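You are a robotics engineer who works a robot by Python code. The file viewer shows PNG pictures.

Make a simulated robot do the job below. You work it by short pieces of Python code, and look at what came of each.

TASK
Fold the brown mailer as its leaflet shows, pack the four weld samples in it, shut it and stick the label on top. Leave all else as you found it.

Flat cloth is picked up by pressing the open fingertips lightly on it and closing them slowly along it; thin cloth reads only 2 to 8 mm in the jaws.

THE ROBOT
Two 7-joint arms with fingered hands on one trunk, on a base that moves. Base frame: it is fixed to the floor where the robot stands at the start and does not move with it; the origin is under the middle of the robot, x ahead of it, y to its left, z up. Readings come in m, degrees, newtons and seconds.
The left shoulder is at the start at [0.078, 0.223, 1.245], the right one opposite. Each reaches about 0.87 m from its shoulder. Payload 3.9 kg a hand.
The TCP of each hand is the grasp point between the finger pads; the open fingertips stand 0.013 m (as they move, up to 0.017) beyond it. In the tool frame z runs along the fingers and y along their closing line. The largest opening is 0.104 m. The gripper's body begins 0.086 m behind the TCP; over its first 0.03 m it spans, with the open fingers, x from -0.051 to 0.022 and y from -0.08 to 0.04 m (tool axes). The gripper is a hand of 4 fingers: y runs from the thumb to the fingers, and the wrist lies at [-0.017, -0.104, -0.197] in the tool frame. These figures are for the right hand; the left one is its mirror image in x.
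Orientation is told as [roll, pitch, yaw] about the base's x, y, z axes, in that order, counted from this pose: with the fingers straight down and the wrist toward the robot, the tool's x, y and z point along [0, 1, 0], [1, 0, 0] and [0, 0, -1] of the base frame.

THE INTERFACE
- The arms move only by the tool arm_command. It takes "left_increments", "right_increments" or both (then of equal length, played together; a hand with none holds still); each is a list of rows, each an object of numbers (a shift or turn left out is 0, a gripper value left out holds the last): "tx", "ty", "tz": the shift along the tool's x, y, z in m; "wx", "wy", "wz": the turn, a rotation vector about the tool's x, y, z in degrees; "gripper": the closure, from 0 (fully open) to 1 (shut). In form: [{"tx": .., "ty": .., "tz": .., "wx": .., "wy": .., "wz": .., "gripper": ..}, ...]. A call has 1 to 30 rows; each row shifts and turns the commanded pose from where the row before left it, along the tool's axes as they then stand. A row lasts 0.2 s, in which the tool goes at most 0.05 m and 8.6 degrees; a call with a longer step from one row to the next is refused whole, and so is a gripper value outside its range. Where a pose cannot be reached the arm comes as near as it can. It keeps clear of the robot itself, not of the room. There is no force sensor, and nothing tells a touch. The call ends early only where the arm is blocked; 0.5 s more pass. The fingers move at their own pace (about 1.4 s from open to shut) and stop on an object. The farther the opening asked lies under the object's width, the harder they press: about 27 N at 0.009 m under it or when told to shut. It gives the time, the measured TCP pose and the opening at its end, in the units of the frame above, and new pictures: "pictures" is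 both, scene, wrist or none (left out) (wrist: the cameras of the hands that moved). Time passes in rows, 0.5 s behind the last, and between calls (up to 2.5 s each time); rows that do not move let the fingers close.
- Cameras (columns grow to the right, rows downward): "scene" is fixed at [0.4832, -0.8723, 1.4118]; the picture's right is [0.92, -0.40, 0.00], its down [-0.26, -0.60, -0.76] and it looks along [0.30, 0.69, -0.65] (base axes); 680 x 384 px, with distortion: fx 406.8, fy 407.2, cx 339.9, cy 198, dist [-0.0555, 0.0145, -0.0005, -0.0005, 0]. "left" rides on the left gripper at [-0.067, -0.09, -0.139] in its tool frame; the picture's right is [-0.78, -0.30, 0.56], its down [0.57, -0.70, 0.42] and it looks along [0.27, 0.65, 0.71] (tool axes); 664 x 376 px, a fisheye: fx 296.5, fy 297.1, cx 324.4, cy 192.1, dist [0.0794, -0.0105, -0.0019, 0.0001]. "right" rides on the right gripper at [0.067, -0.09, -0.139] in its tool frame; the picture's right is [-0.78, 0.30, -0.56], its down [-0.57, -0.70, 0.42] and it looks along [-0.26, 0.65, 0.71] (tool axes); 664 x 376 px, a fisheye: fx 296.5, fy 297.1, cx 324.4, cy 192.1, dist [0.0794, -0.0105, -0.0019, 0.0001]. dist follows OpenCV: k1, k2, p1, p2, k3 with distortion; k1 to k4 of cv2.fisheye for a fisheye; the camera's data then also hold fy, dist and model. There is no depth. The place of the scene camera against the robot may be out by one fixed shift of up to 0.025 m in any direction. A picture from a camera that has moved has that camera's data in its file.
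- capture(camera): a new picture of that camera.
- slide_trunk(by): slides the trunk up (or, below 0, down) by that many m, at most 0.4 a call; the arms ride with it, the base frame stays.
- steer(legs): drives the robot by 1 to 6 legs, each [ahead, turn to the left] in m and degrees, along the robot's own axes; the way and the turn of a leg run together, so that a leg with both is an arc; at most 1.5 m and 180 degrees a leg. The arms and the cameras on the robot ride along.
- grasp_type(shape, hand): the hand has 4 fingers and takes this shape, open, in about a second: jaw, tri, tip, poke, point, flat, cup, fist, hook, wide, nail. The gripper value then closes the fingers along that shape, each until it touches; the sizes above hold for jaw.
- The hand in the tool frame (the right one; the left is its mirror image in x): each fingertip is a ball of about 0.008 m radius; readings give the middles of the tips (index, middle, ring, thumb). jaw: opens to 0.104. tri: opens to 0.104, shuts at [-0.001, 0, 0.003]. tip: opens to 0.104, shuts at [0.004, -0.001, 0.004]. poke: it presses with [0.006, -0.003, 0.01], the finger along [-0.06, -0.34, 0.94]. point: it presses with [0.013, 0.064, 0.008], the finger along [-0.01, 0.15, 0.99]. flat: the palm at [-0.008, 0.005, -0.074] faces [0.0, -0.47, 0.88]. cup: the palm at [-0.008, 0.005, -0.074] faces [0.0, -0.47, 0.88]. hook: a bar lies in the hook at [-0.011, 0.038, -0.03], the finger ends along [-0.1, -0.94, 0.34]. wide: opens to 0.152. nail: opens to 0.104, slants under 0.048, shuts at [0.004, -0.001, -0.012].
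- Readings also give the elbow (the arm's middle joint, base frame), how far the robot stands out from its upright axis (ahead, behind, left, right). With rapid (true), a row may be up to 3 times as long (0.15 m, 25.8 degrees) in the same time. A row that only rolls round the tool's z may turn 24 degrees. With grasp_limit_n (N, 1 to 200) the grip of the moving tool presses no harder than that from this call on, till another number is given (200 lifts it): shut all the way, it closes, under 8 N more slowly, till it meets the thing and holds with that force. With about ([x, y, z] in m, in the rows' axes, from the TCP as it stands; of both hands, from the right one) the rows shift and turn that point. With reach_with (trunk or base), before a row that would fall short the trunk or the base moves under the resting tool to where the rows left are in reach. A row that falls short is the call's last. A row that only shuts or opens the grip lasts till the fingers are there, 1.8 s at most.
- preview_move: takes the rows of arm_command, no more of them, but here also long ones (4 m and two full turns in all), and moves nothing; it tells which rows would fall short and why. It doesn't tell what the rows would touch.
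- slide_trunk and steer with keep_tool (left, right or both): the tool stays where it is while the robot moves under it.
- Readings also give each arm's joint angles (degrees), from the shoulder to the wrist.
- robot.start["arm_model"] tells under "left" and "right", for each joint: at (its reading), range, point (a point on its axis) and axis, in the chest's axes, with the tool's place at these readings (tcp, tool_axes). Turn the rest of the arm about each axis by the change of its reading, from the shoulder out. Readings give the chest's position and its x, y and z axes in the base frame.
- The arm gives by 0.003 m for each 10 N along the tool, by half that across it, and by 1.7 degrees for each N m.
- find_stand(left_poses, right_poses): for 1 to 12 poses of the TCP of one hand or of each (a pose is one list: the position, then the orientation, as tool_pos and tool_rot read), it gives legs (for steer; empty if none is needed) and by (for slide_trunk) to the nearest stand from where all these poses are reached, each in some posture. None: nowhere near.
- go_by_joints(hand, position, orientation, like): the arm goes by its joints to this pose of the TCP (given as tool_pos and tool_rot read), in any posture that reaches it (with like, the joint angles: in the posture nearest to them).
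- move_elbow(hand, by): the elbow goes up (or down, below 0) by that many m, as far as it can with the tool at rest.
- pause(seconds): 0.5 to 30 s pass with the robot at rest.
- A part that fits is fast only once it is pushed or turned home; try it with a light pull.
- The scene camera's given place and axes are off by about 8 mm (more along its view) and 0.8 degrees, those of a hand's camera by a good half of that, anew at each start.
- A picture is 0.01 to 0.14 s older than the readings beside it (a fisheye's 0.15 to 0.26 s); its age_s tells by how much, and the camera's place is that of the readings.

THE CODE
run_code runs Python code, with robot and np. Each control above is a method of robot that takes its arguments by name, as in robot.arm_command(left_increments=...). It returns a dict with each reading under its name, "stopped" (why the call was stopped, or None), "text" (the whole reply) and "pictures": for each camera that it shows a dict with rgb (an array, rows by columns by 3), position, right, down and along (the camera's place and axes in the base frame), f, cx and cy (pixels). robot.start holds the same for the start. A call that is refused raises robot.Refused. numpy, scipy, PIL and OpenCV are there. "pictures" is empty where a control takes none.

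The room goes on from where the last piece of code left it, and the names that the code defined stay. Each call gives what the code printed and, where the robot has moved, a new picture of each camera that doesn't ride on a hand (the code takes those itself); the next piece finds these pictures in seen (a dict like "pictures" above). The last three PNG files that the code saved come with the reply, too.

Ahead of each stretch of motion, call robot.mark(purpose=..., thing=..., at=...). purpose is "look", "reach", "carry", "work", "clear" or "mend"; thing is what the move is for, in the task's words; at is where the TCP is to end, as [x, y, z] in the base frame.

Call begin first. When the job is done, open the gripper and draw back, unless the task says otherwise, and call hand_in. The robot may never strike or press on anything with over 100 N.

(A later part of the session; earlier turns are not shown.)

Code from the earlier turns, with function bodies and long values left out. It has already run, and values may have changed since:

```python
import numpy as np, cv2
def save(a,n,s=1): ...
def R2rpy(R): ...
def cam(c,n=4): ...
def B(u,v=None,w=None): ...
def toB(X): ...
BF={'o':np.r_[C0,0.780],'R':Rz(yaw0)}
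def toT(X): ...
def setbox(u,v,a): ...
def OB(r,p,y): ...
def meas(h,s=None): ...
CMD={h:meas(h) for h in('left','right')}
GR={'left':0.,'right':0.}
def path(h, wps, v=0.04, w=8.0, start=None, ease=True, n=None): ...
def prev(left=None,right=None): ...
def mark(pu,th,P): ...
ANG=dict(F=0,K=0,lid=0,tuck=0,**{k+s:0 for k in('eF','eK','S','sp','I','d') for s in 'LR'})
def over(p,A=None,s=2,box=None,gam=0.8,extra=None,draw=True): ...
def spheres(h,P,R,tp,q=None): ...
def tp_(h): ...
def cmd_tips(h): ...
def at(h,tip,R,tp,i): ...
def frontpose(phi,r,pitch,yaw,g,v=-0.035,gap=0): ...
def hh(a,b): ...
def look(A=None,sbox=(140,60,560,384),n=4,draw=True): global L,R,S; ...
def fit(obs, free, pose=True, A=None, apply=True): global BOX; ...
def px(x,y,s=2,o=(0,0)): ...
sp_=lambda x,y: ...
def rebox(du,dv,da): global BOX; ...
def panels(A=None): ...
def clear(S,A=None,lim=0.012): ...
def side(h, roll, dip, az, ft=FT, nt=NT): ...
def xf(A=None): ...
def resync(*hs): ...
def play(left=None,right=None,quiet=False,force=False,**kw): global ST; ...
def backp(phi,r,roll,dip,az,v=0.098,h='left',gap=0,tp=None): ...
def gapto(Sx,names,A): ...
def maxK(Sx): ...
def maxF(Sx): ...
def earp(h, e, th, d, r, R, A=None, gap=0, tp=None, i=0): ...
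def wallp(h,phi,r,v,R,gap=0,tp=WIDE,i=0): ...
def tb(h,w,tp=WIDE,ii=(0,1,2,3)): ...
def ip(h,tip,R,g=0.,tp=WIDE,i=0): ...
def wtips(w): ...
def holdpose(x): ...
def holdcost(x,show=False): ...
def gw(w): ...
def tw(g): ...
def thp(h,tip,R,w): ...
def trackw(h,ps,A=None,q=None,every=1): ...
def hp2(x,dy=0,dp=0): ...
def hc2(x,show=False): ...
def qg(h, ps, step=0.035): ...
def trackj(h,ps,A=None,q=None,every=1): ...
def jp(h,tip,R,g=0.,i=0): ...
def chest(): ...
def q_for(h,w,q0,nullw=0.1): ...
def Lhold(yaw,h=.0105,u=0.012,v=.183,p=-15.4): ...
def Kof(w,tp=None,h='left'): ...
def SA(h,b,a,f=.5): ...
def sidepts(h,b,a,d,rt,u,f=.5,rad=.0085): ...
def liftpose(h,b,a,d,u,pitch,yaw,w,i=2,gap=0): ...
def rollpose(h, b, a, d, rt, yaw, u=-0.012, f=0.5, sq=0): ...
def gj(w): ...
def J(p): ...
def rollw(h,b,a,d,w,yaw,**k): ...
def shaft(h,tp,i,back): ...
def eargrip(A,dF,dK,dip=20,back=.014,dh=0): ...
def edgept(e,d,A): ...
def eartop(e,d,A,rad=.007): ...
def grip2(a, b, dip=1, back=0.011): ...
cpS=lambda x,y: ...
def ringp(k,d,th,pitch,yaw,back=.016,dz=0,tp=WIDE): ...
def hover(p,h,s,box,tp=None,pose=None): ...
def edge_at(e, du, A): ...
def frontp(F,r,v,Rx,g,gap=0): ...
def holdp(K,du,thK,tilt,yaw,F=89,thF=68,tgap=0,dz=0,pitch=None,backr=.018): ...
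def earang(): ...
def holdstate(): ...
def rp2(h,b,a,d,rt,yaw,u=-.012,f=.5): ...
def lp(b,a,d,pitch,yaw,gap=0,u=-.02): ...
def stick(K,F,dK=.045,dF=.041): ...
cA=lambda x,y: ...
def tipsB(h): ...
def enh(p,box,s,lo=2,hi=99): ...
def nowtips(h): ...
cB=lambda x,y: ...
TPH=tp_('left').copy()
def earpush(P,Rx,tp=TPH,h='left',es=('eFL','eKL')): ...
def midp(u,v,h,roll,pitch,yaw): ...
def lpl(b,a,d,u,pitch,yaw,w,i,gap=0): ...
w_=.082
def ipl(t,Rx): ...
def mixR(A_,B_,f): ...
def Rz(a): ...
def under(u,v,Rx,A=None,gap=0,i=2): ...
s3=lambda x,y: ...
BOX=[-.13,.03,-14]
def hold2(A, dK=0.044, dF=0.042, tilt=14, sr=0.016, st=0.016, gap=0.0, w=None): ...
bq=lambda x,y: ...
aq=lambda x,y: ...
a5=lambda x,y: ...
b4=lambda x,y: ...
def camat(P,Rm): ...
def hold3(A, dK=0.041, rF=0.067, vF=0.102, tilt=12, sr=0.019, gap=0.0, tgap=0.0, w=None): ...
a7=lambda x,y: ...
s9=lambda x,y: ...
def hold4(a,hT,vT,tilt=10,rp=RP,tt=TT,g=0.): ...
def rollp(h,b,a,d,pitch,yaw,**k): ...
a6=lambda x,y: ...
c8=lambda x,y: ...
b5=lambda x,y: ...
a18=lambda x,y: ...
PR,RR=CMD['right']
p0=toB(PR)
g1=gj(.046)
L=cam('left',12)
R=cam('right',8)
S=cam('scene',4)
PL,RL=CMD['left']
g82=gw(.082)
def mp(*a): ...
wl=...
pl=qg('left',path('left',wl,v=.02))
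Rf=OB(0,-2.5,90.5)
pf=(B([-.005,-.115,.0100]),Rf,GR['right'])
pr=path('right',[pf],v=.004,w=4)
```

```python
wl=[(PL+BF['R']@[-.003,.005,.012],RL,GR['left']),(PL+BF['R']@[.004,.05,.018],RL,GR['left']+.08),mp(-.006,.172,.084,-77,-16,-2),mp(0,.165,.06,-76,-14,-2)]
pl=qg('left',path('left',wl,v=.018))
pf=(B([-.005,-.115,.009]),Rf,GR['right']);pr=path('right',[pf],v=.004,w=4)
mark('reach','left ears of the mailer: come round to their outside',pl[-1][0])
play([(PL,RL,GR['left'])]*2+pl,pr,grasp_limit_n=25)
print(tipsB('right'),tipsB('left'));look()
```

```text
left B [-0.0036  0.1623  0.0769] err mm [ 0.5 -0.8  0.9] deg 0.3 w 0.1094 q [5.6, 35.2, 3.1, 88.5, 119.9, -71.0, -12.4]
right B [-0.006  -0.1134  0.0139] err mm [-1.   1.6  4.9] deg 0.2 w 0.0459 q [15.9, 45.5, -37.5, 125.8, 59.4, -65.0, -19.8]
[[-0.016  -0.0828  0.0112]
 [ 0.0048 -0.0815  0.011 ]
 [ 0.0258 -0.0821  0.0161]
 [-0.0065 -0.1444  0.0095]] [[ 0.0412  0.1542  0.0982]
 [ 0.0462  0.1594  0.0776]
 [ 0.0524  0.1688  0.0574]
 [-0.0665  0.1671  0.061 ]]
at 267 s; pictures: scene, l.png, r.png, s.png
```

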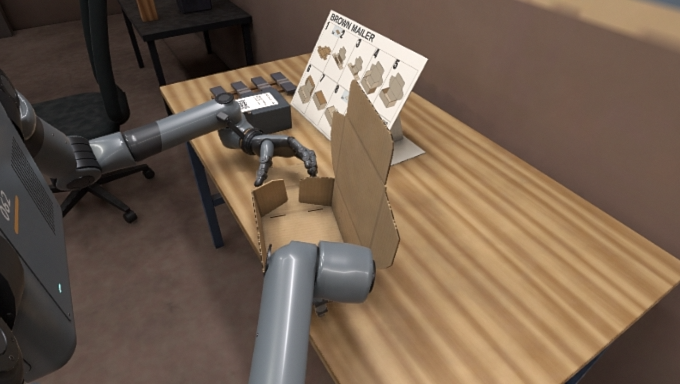

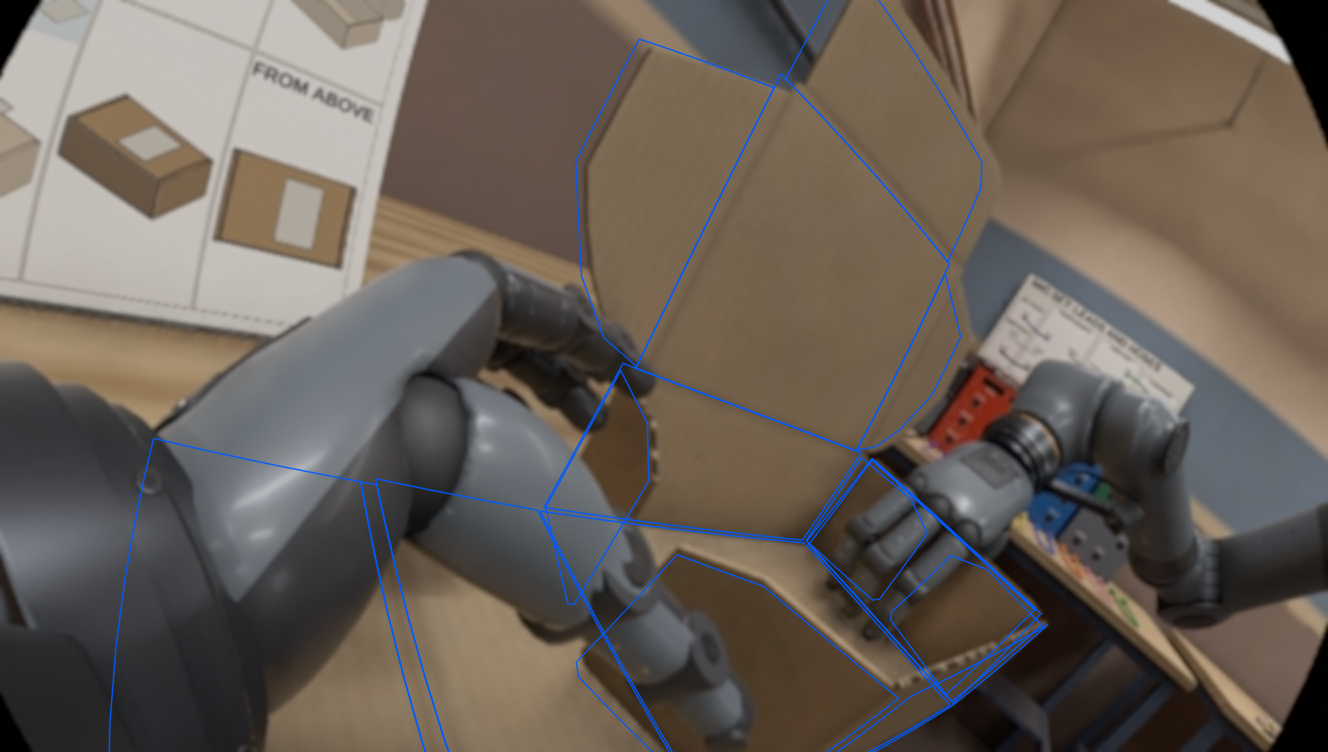

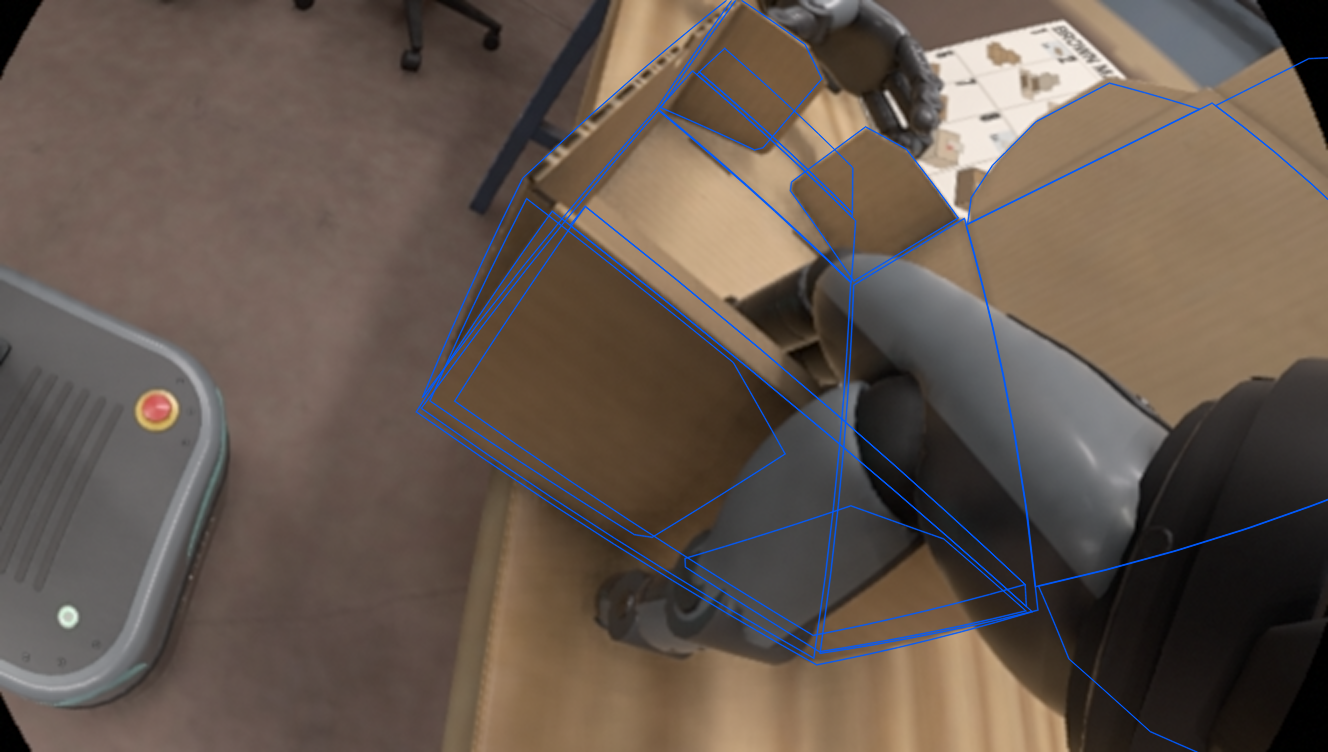

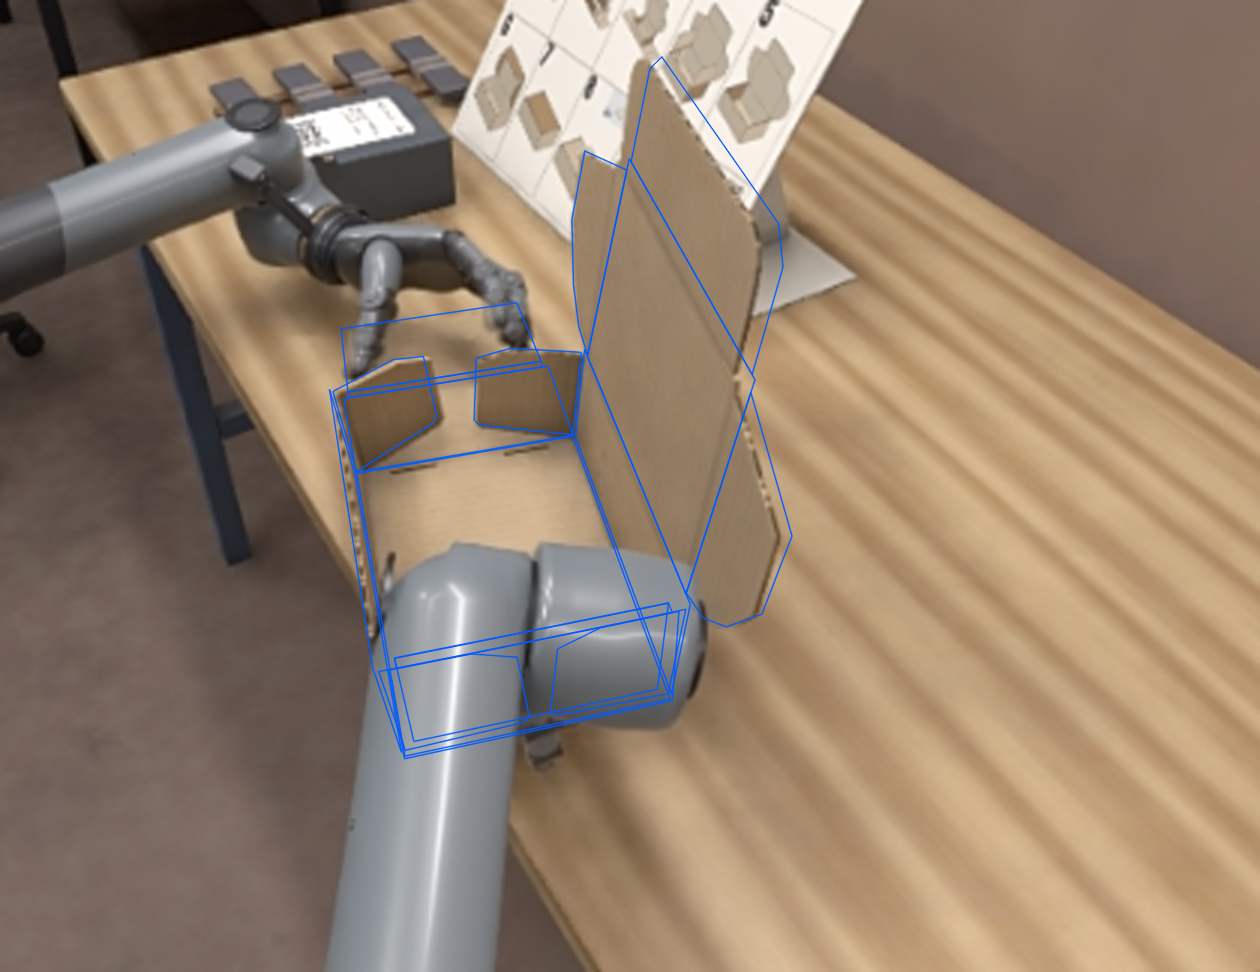

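```python
fit([(S,sp_(334,393),'F',-.162,.12,0.0015),(S,sp_(583,352),'K',.162,.12,.003),(S,sp_(574,435),'floor',.0805,.1205,.003),(S,sp_(391,473),'floor',-.0585,.1167,.003),(S,sp_(436,464),'floor',-.0255,.1167,.003),(S,sp_(505,454),'floor',.0255,.1167,.003),(S,sp_(548,446),'floor',.0585,.1167,.003),
(R,px(422,403),'SR',-.081,-.1235,0),(R,px(558,207),'SR',-.081,-.206,0),(R,px(530,178),'F',-.162,-.12,0),(R,px(690,139),'floor',-.0585,.1167,.003),(R,px(730,174),'floor',-.0255,.1167,.003),(R,px(966,222),'K',.162,.112,.003),
(S,sp_(441,418),'eFL',-.086,.194),(S,sp_(430,357),'eFL',-.144,.194),(S,sp_(477,425),'eKL',.086,.194),(S,sp_(649,57),'tuck',.392,.092),(S,sp_(780,535),'dR',.282,-.186),(L,px(1045,625),'F',-.162,-.12,0),(L,px(862,450),'K',.162,-.112,.003),(L,px(897,685),'F',-.162,.12,0.0015),(L,px(678,550),'eFL',-.144,.194),(L,px(658,478),'eKL',.144,.194)],['F','K','eFL','eKL','SR','lid'])
print(nowtips('left'),tb('left',CMD['left'],TPH))
for v,u in((.10,.003),(.095,.003),(.092,.003)):
    p=midp(u,v,.052,-76,-14,-2);print(v,earpush(p[0],p[1]))
```

```text
box [ -0.1104   0.081  -17.7044] {'F': 86.4, 'K': 84.8, 'eFL': 66.0, 'eKL': 76.0, 'SR': 91.7, 'lid': -2.6} res [ 0.  -2.2  0.4 -1.3  0.2 -0.1 -0.6 -1.2 -0.5 -0.7 -0.6 -1.2 -0.4 -1.  -2.4  4.  -0.3 -0.4  0.1 -1.3 -0.5 -1.3  0.7 -0.4  0.   1.   0.8  0.5  0.7  0.7 -0.8
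 -0.6 -0.2 -0.7  0.4  0.1  0.4 -0.7 -2.8  0.4  1.6  1.  -2.7 -3.  -0.4  1.4]
[[ 0.0367  0.1515  0.098 ]
 [ 0.0439  0.1576  0.078 ]
 [ 0.0496  0.1675  0.057 ]
 [-0.0627  0.1613  0.063 ]] [[0.038, 0.154, 0.097], [0.044, 0.159, 0.076], [0.049, 0.167, 0.056], [-0.053, 0.16, 0.064]]
0.1 [np.float64(135.0), np.float64(135.5)]
0.095 [np.float64(140.0), np.float64(139.5)]
0.092 [np.float64(142.0), np.float64(142.5)]
at 268 s; pictures: scene
```

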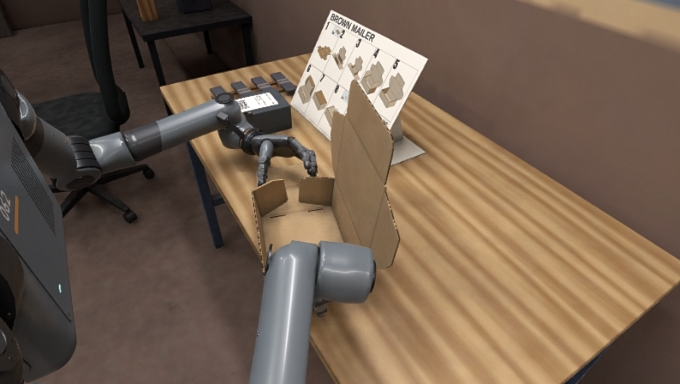

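```python
pl=path('left',[mp(.003,.15,.054,-76,-14,-2),mp(.003,.108,.052,-76,-14,-2)],v=.011)
mark('work','left ears of the mailer: fold them well in',pl[-1][0])
play([(*CMD['left'],GR['left'])]+pl)
print(tipsB('right'),tipsB('left'));e=earpush(*meas('left'),tp=tp_('left'));print(e);look({'eFL':e[0],'eKL':e[1]})
```

```text
left B [-0.0004  0.105   0.0703] err mm [ 0.6 -1.1  2.3] deg 0.4 w 0.0821 q [3.0, 31.9, -1.3, 95.5, 115.8, -64.5, -10.6]
right B [-0.0061 -0.1146  0.0144] err mm [-0.8  1.8  5.4] deg 0.2 w 0.0458 q [15.9, 45.4, -37.6, 125.8, 59.3, -64.9, -19.8]
[[-0.0163 -0.0841  0.0116]
 [ 0.0045 -0.0825  0.0115]
 [ 0.0255 -0.083   0.0166]
 [-0.0057 -0.1462  0.012 ]] [[ 0.0438  0.0967  0.0918]
 [ 0.0494  0.1025  0.071 ]
 [ 0.0555  0.1119  0.0508]
 [-0.0486  0.1034  0.0568]]
[np.float64(128.0), np.float64(127.5)]
at 270 s; pictures: scene, l.png, r.png, s.png
```

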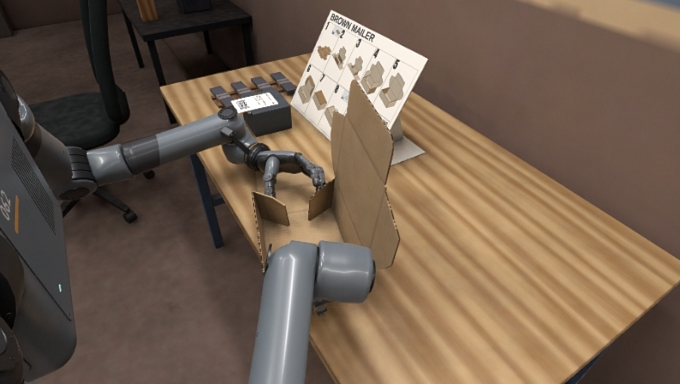

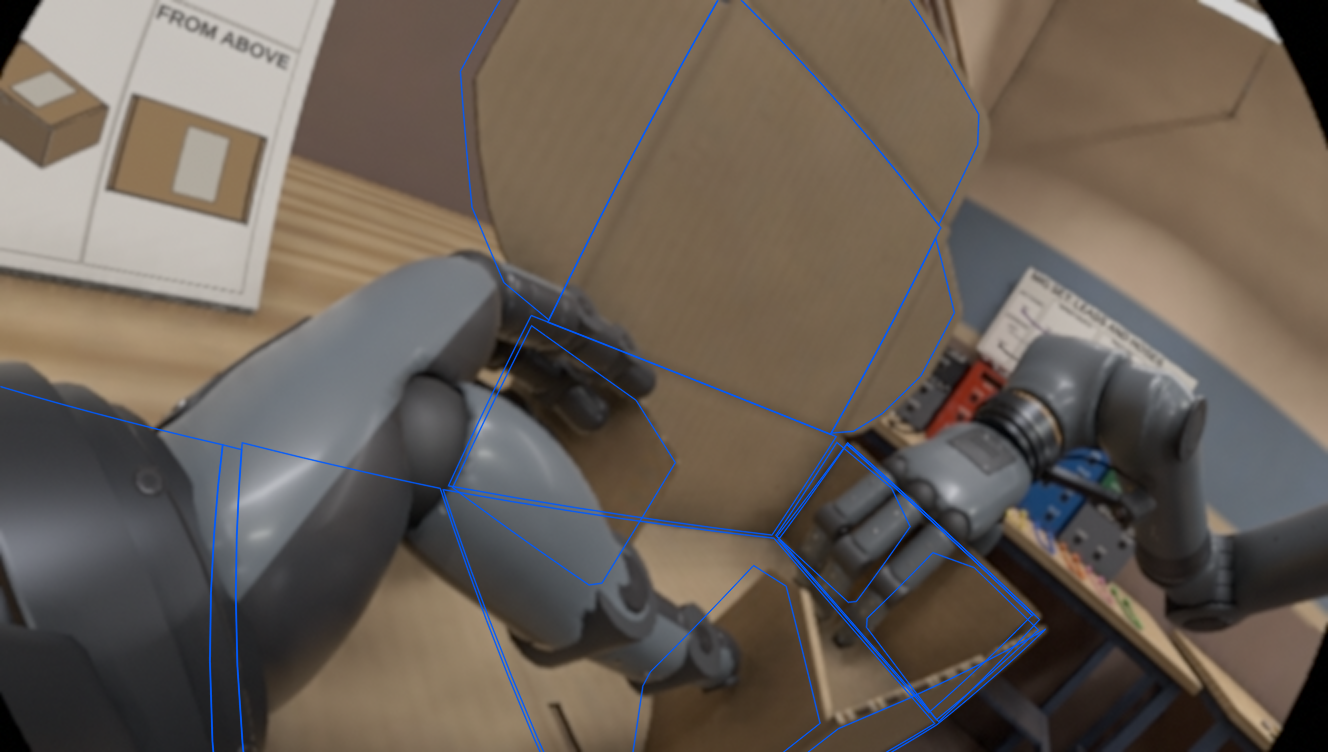

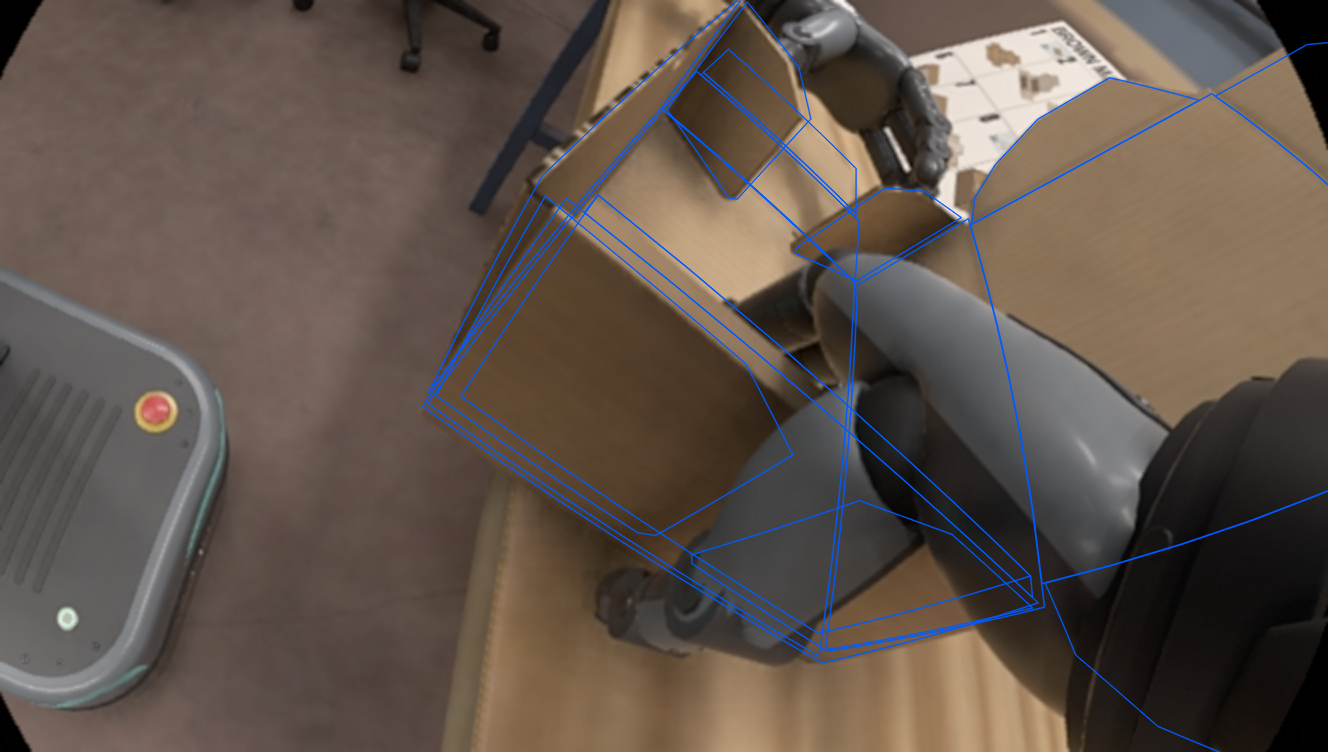

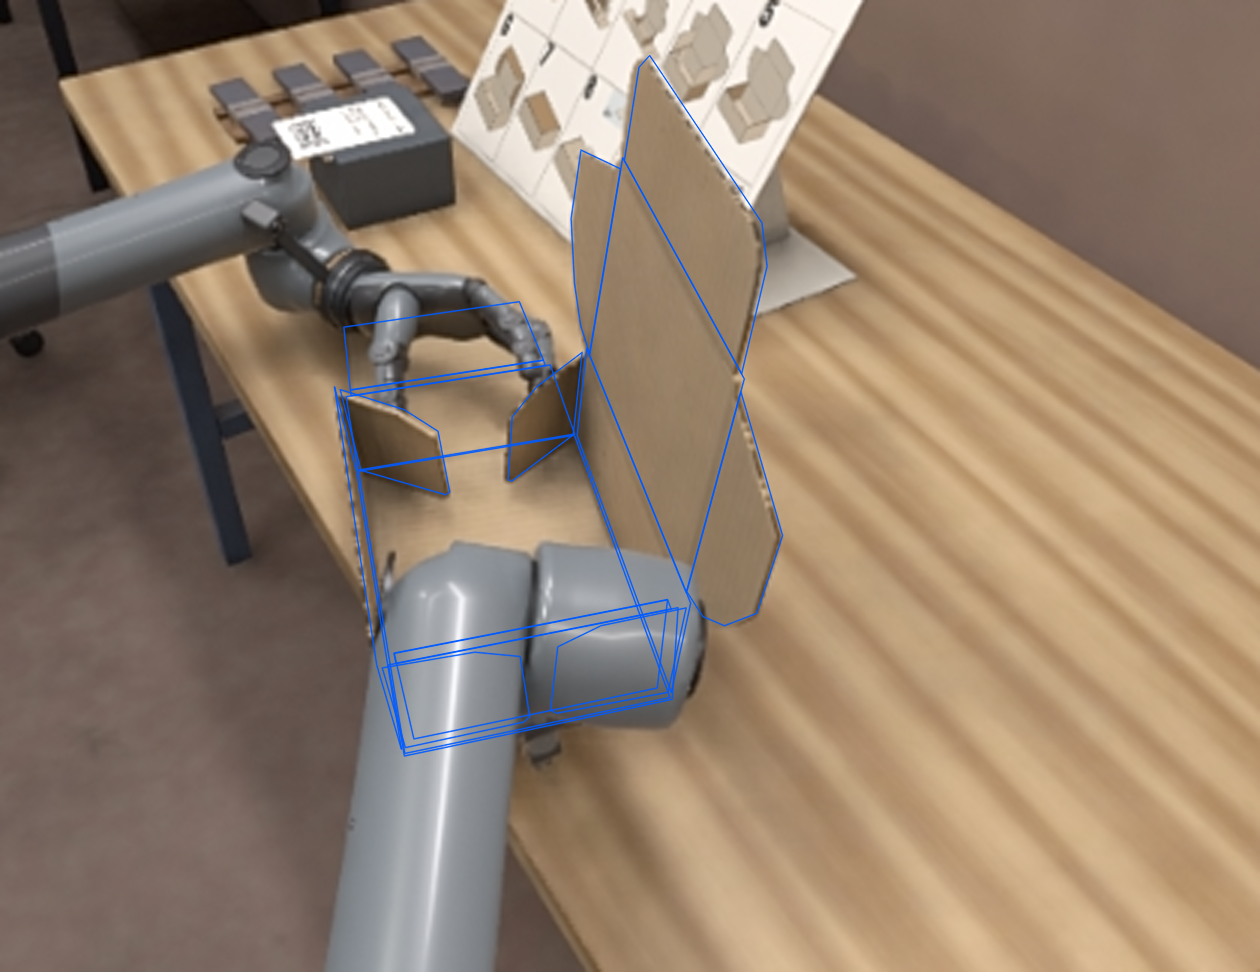

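```python
piv=B([-.006,-.083,0])
def rotp(p,deg,c=None):
    c=piv if c is None else c;Q=cv2.Rodrigues(np.array([0,0,np.radians(deg)]))[0];return (c+Q@(p[0]-c),Q@p[1],p[2])
pin=mp(.002,.096,.052,-76,-14,-2);PR,RR=CMD['right'];rl=(PR+[0,0,.003],RR,GR['right'])
pl0=path('left',[pin],v=.005,n=3);pr0=[(PR,RR,GR['right'])]*2+[rl]
angs=[1.5,4.5,8,11.5,15,18.5,21,22]
pl=pl0+[rotp(pin,a) for a in angs];pr=pr0+[rotp(rl,a) for a in angs]
prev(pl,pr);q=trackw('left',pl[-1:]);trackj('right',pr[-1:])
c=rotp((B([0,0,0]),np.eye(3),0),22)[0];print(toT(c),BOX[2]+22)
```

```text
11 rows: every row is in reach
left fingertips at the last pose, as now bent (base frame): [[0.633, -0.262, 0.871], [0.638, -0.255, 0.85], [0.641, -0.245, 0.829], [0.542, -0.276, 0.837]]
right fingertips at the last pose, as now bent (base frame): [[0.618, -0.441, 0.789], [0.638, -0.435, 0.789], [0.658, -0.43, 0.793], [0.643, -0.498, 0.789]]
0 [[-0.024, 0.092, 0.089], [-0.019, 0.109, 0.048], [-0.113, 0.065, 0.056]] [-25.  27.   1. 124. 105. -41.  -7.] e0.000 m20 eFL:-7(#16)
0 [[-0.013, -0.089, 0.009], [0.025, -0.073, 0.013], [0.019, -0.143, 0.009]] [ 27.  47. -40. 115.  81. -70. -45.] e0.000 m28 floor:-1(#7) eKR:2(#40) SR:1(#11) spR:-4(#11) IR:-4(#11) dR:-2(#49) table:1(#46)
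[-0.1416  0.087   0.    ] 4.295607833427788
at 270 s; pictures: scene
```

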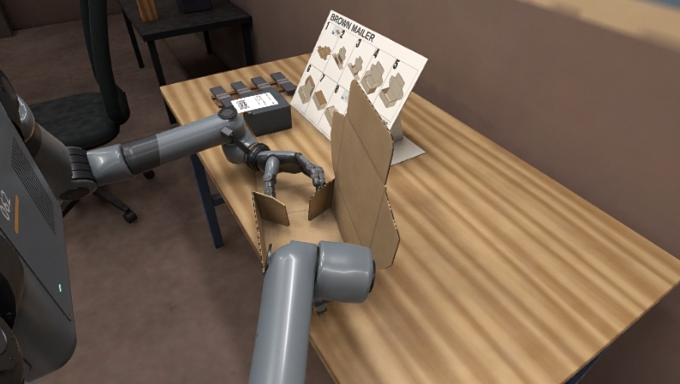

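```python
B0=list(BOX);setbox(-.1416,.087,4.3)
LS=[(0,0,.04,-.063,-52,48,.082,2,.004),(12,1,.04,-.061,-52,50,.082,2),(22,3,.042,-.057,-52,53,.082,2),(30,5,.044,-.053,-52,56,.082,2),(40,7,.046,-.045,-52,62,.082,1),(52,10,.052,-.028,-56,72,.082,0),(66,13,.057,-.02,-59,82,.082,0),(83,10,.056,-.02,-61,88,.082,0),(91,22,.054,-.02,-62,88,.082,0),(91,45,.052,-.02,-59,88,.082,0)]
ps=[lpl(*s) for s in LS]
trackw('left',ps,[{**SA('left',s[0],s[1]),'eFL':88,'eKL':88} for s in LS],q=q)
setbox(*B0)
for p in(ps[0],ps[4],ps[-1]): print(robot.find_stand(left_poses=[[*map(float,p[0]),*map(float,R2rpy(p[1]))]]))
```

```text
0 [[-0.094, 0.221, -0.036], [-0.063, 0.253, -0.034], [-0.128, 0.274, -0.112]] [ -37.    9.   26.  105.  117.  -76. -102.] e0.000 m29 IL:2(#29)
1 [[-0.093, 0.226, -0.002], [-0.061, 0.257, 0.001], [-0.125, 0.28, -0.077]] [-37.   9.  29. 111. 117. -78. -96.] e0.000 m28 IL:-1(#29)
2 [[-0.091, 0.226, 0.028], [-0.057, 0.255, 0.031], [-0.12, 0.282, -0.047]] [-37.  10.  31. 115. 117. -80. -91.] e0.000 m29 IL:0(#29)
3 [[-0.088, 0.221, 0.054], [-0.053, 0.249, 0.056], [-0.114, 0.279, -0.022]] [-36.  12.  32. 118. 117. -81. -87.] e0.000 m26 IL:0(#18)
4 [[-0.064, 0.225, 0.083], [-0.026, 0.249, 0.085], [-0.084, 0.285, 0.007]] [-29.  17.  33. 116. 118. -84. -81.] e0.000 m28 IL:-1(#7)
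5 [[-0.028, 0.211, 0.115], [0.014, 0.228, 0.117], [-0.035, 0.268, 0.035]] [-17.  24.  30. 108. 123. -89. -77.] e0.000 m26 IL:-1(#7)
6 [[-0.02, 0.179, 0.139], [0.024, 0.189, 0.141], [-0.017, 0.233, 0.056]] [-10.  27.  25. 104. 126. -93. -75.] e0.000 m22 IL:-1(#7)
7 [[-0.02, 0.14, 0.148], [0.025, 0.145, 0.15], [-0.011, 0.191, 0.063]] [ -6.  26.  19. 104. 127. -93. -74.] e0.000 m22 IL:-1(#7)
8 [[-0.02, 0.108, 0.145], [0.025, 0.113, 0.147], [-0.011, 0.157, 0.06]] [ -6.  24.  16. 106. 125. -89. -75.] e0.000 m25 IL:-1(#7)
9 [[-0.02, 0.089, 0.134], [0.025, 0.094, 0.136], [-0.011, 0.142, 0.051]] [ -7.  24.  13. 108. 121. -87. -75.] e0.000 m28 eFL:11(#46) SL:9(#46) IL:-1(#7)
{'stopped': None, 'text': 'legs: []\nby: 0.0', 'legs': [], 'by': 0.0, 'pictures': {}}
{'stopped': None, 'text': 'legs: []\nby: 0.0', 'legs': [], 'by': 0.0, 'pictures': {}}
{'stopped': None, 'text': 'legs: []\nby: 0.0', 'legs': [], 'by': 0.0, 'pictures': {}}
at 270 s; pictures: scene
```

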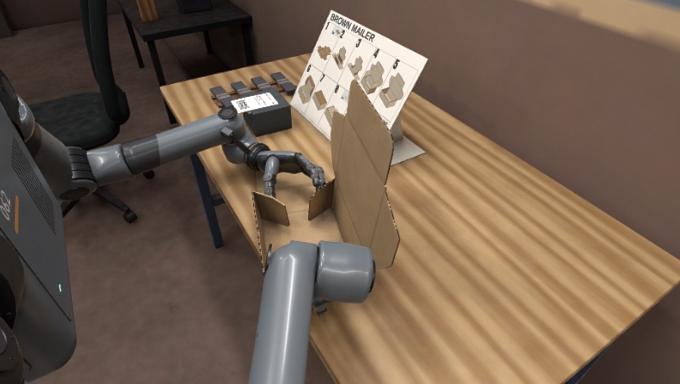

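```python
def boxrot(B0,deg,c):
    setbox(*B0);p=toT(rotp((B([0,0,0]),np.eye(3),0),deg,c)[0]);return [p[0],p[1],B0[2]+deg]
mark('work','mailer: turn it so that the left flap overhangs the table edge',pl[-1][0])
play(pl[:6],pr[:6])
BOX=boxrot(B0,8,piv);setbox(*BOX)
print(tipsB('right'),tipsB('left'));e=earpush(*meas('left'),tp=tp_('left'));print(e);look({'eFL':e[0],'eKL':e[1]})
```

```text
left B [-0.0267  0.0922  0.0684] err mm [-0.  -0.7  0.4] deg 0.4 w 0.0806 q [-8.0, 31.9, -0.6, 108.1, 113.1, -54.3, -8.6]
right B [-0.0016 -0.1145  0.014 ] err mm [-1.   1.4  2. ] deg 0.3 w 0.0458 q [19.5, 45.9, -37.4, 122.7, 67.8, -67.1, -28.8]
[[-0.0162 -0.0843  0.0112]
 [ 0.004  -0.0844  0.0117]
 [ 0.0256 -0.0834  0.016 ]
 [-0.0054 -0.147   0.0112]] [[ 0.042   0.0847  0.0899]
 [ 0.0476  0.0906  0.0691]
 [ 0.0538  0.0999  0.0489]
 [-0.0496  0.0921  0.0557]]
[np.float64(141.0), np.float64(137.5)]
at 272 s; pictures: scene, l.png, r.png, s.png
```

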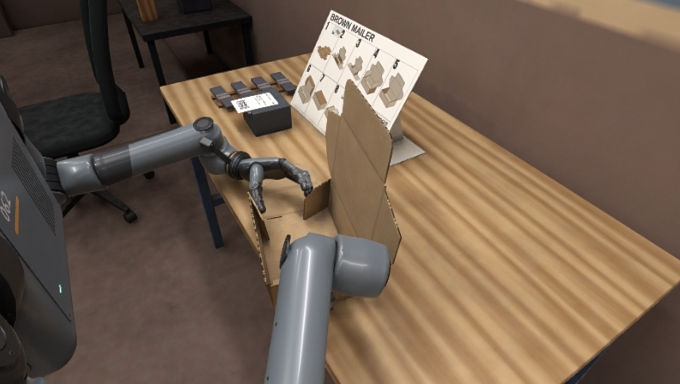

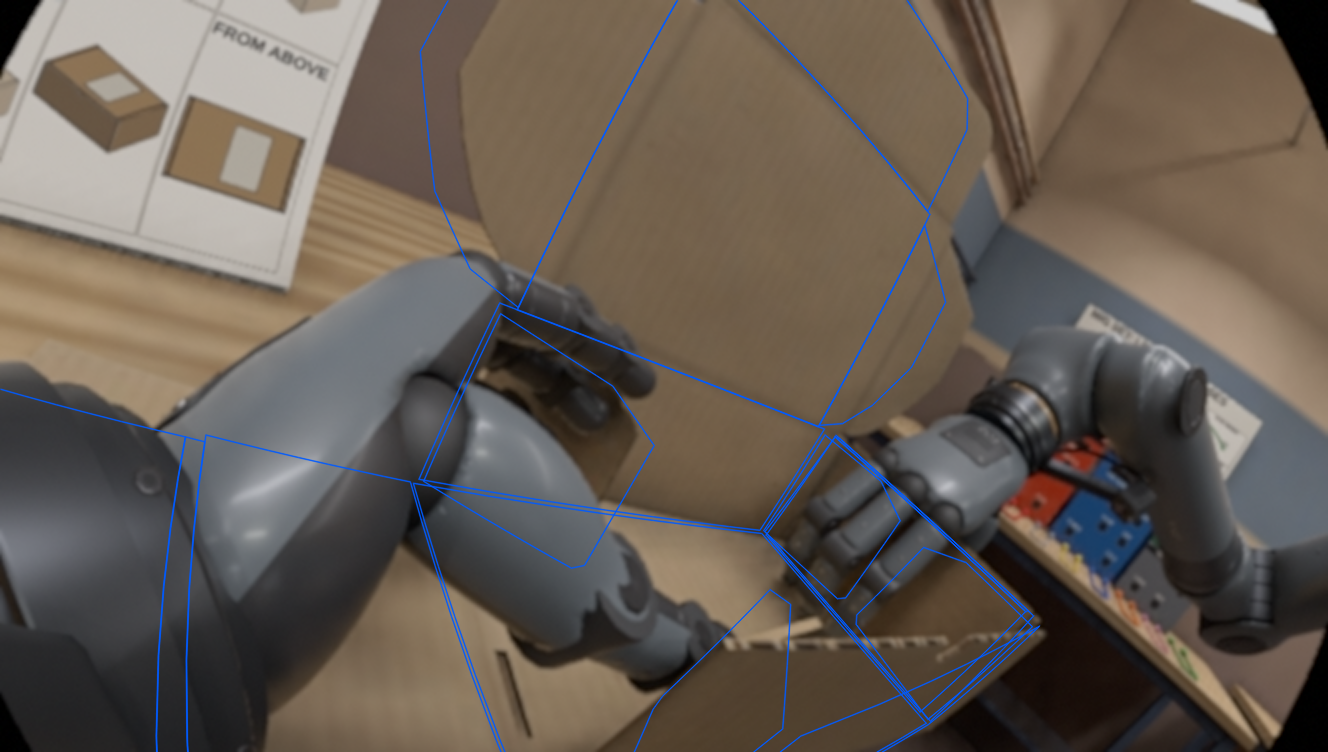

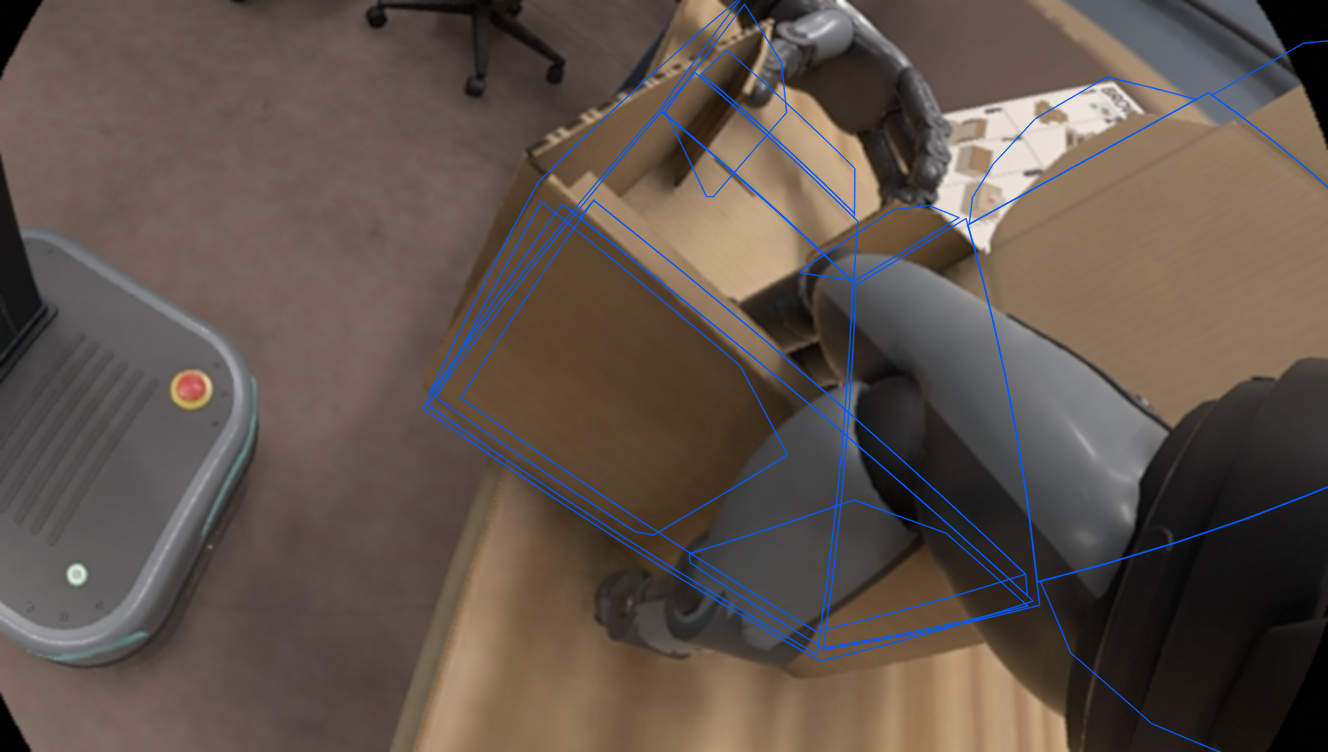

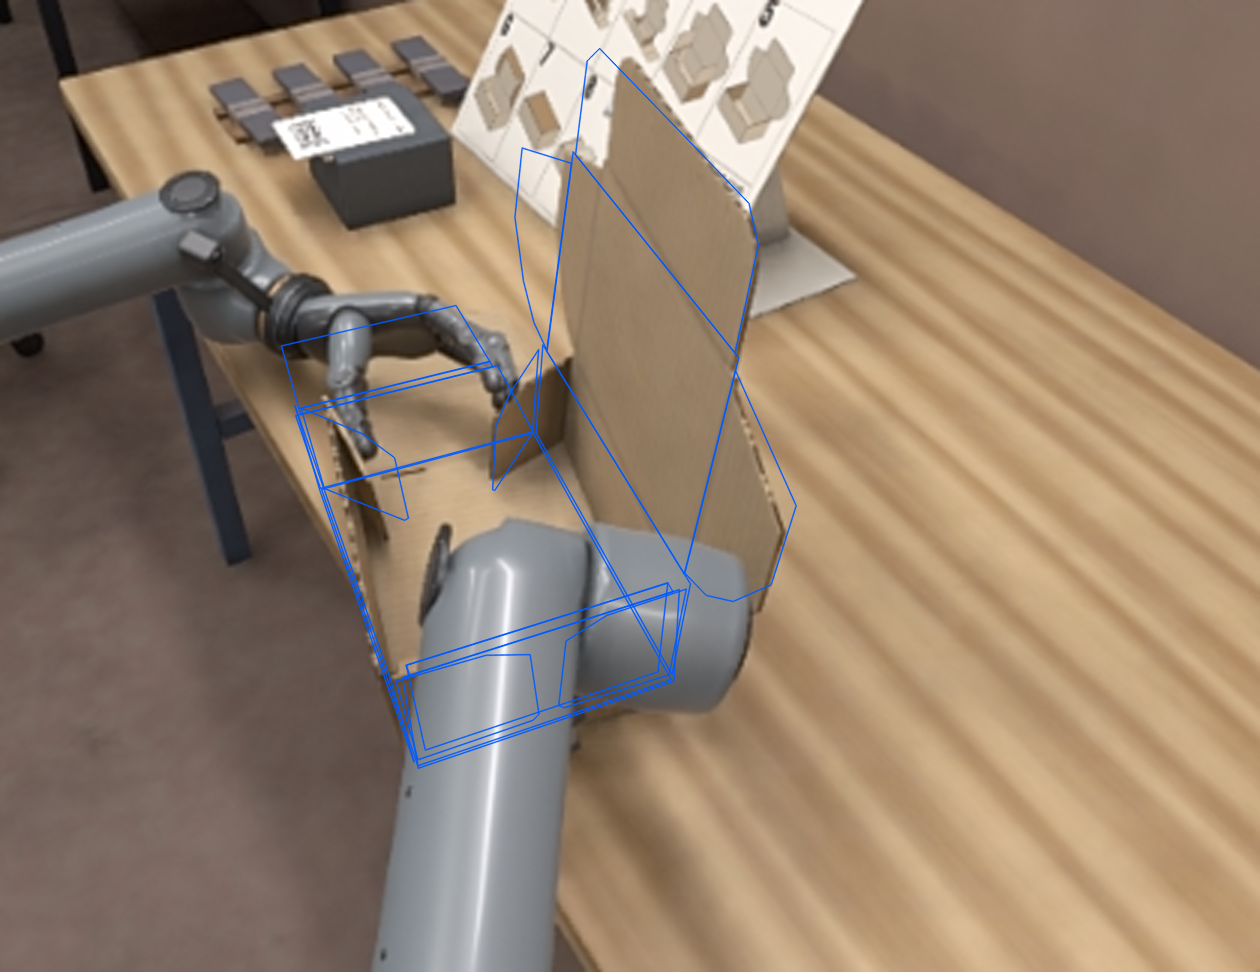

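```python
fit([(S,sp_(325,398),'F',-.162,.12,0.0015),(S,sp_(572,356),'K',.162,.12,.003),(S,sp_(563,441),'floor',.0805,.1205,.003),(S,sp_(381,478),'floor',-.0585,.1167,.003),(S,sp_(425,468),'floor',-.0255,.1167,.003),
(R,px(423,378),'SR',-.081,-.1235,0),(R,px(561,184),'SR',-.081,-.206,0),(R,px(527,152),'F',-.162,-.12,0),(R,px(795,677),'SR',.081,-.1235,0),(R,px(771,22),'F',-.162,.12,0.0015),(R,px(989,252),'K',.162,.112,.003),
(S,sp_(386,541),'eFL',-.086,.194),(R,px(677,187),'eFL',-.086,.194),(S,sp_(491,478),'eKL',.086,.194),(S,sp_(627,57),'tuck',.392,.092),(S,sp_(785,533),'dR',.282,-.186),(L,px(1043,633),'F',-.162,-.12,0),(L,px(725,643),'F',-.162,.12,0.0015),(L,px(500,652),'floor',-.0255,.1167,.003),(L,px(528,736),'floor',-.0585,.1167,.003)],['F','K','eFL','eKL','SR','lid'],A={'eFL':160,'eKL':120})
print(tipsB('right'),tipsB('left'));print(clear(spheres('left',*meas('left'),tp_('left')),None,.02));look()
```

```text
box [ -0.1139   0.0788 -15.724 ] {'F': 86.4, 'K': 86.6, 'eFL': 168.1, 'eKL': 119.6, 'SR': 93.1, 'lid': -3.8} res [-0.  -1.5 -0.2 -2.   0.9 -1.4  0.  -0.7  0.4 -0.3 -3.5  6.3 -2.1 -3.1  1.   0.6  4.8  6.9  1.9 -0.4 -0.9  1.4  0.6 -0.1 -0.3 -0.  -0.1  0.1  0.9 -0.5 -1.4
  0.3  0.7  0.4 -1.4  2.4 -4.   0.5 -4.8  3.7]
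[[-0.0162 -0.082   0.0112]
 [ 0.0039 -0.08    0.0117]
 [ 0.0253 -0.0767  0.016 ]
 [ 0.0012 -0.1433  0.0112]] [[ 0.024   0.0922  0.0899]
 [ 0.029   0.0986  0.0691]
 [ 0.0342  0.1086  0.0489]
 [-0.0678  0.0899  0.0557]]
F:7(#43) eFL:0(#46) eKL:0(#20)
at 272 s; pictures: l.png, r.png, s.png
```

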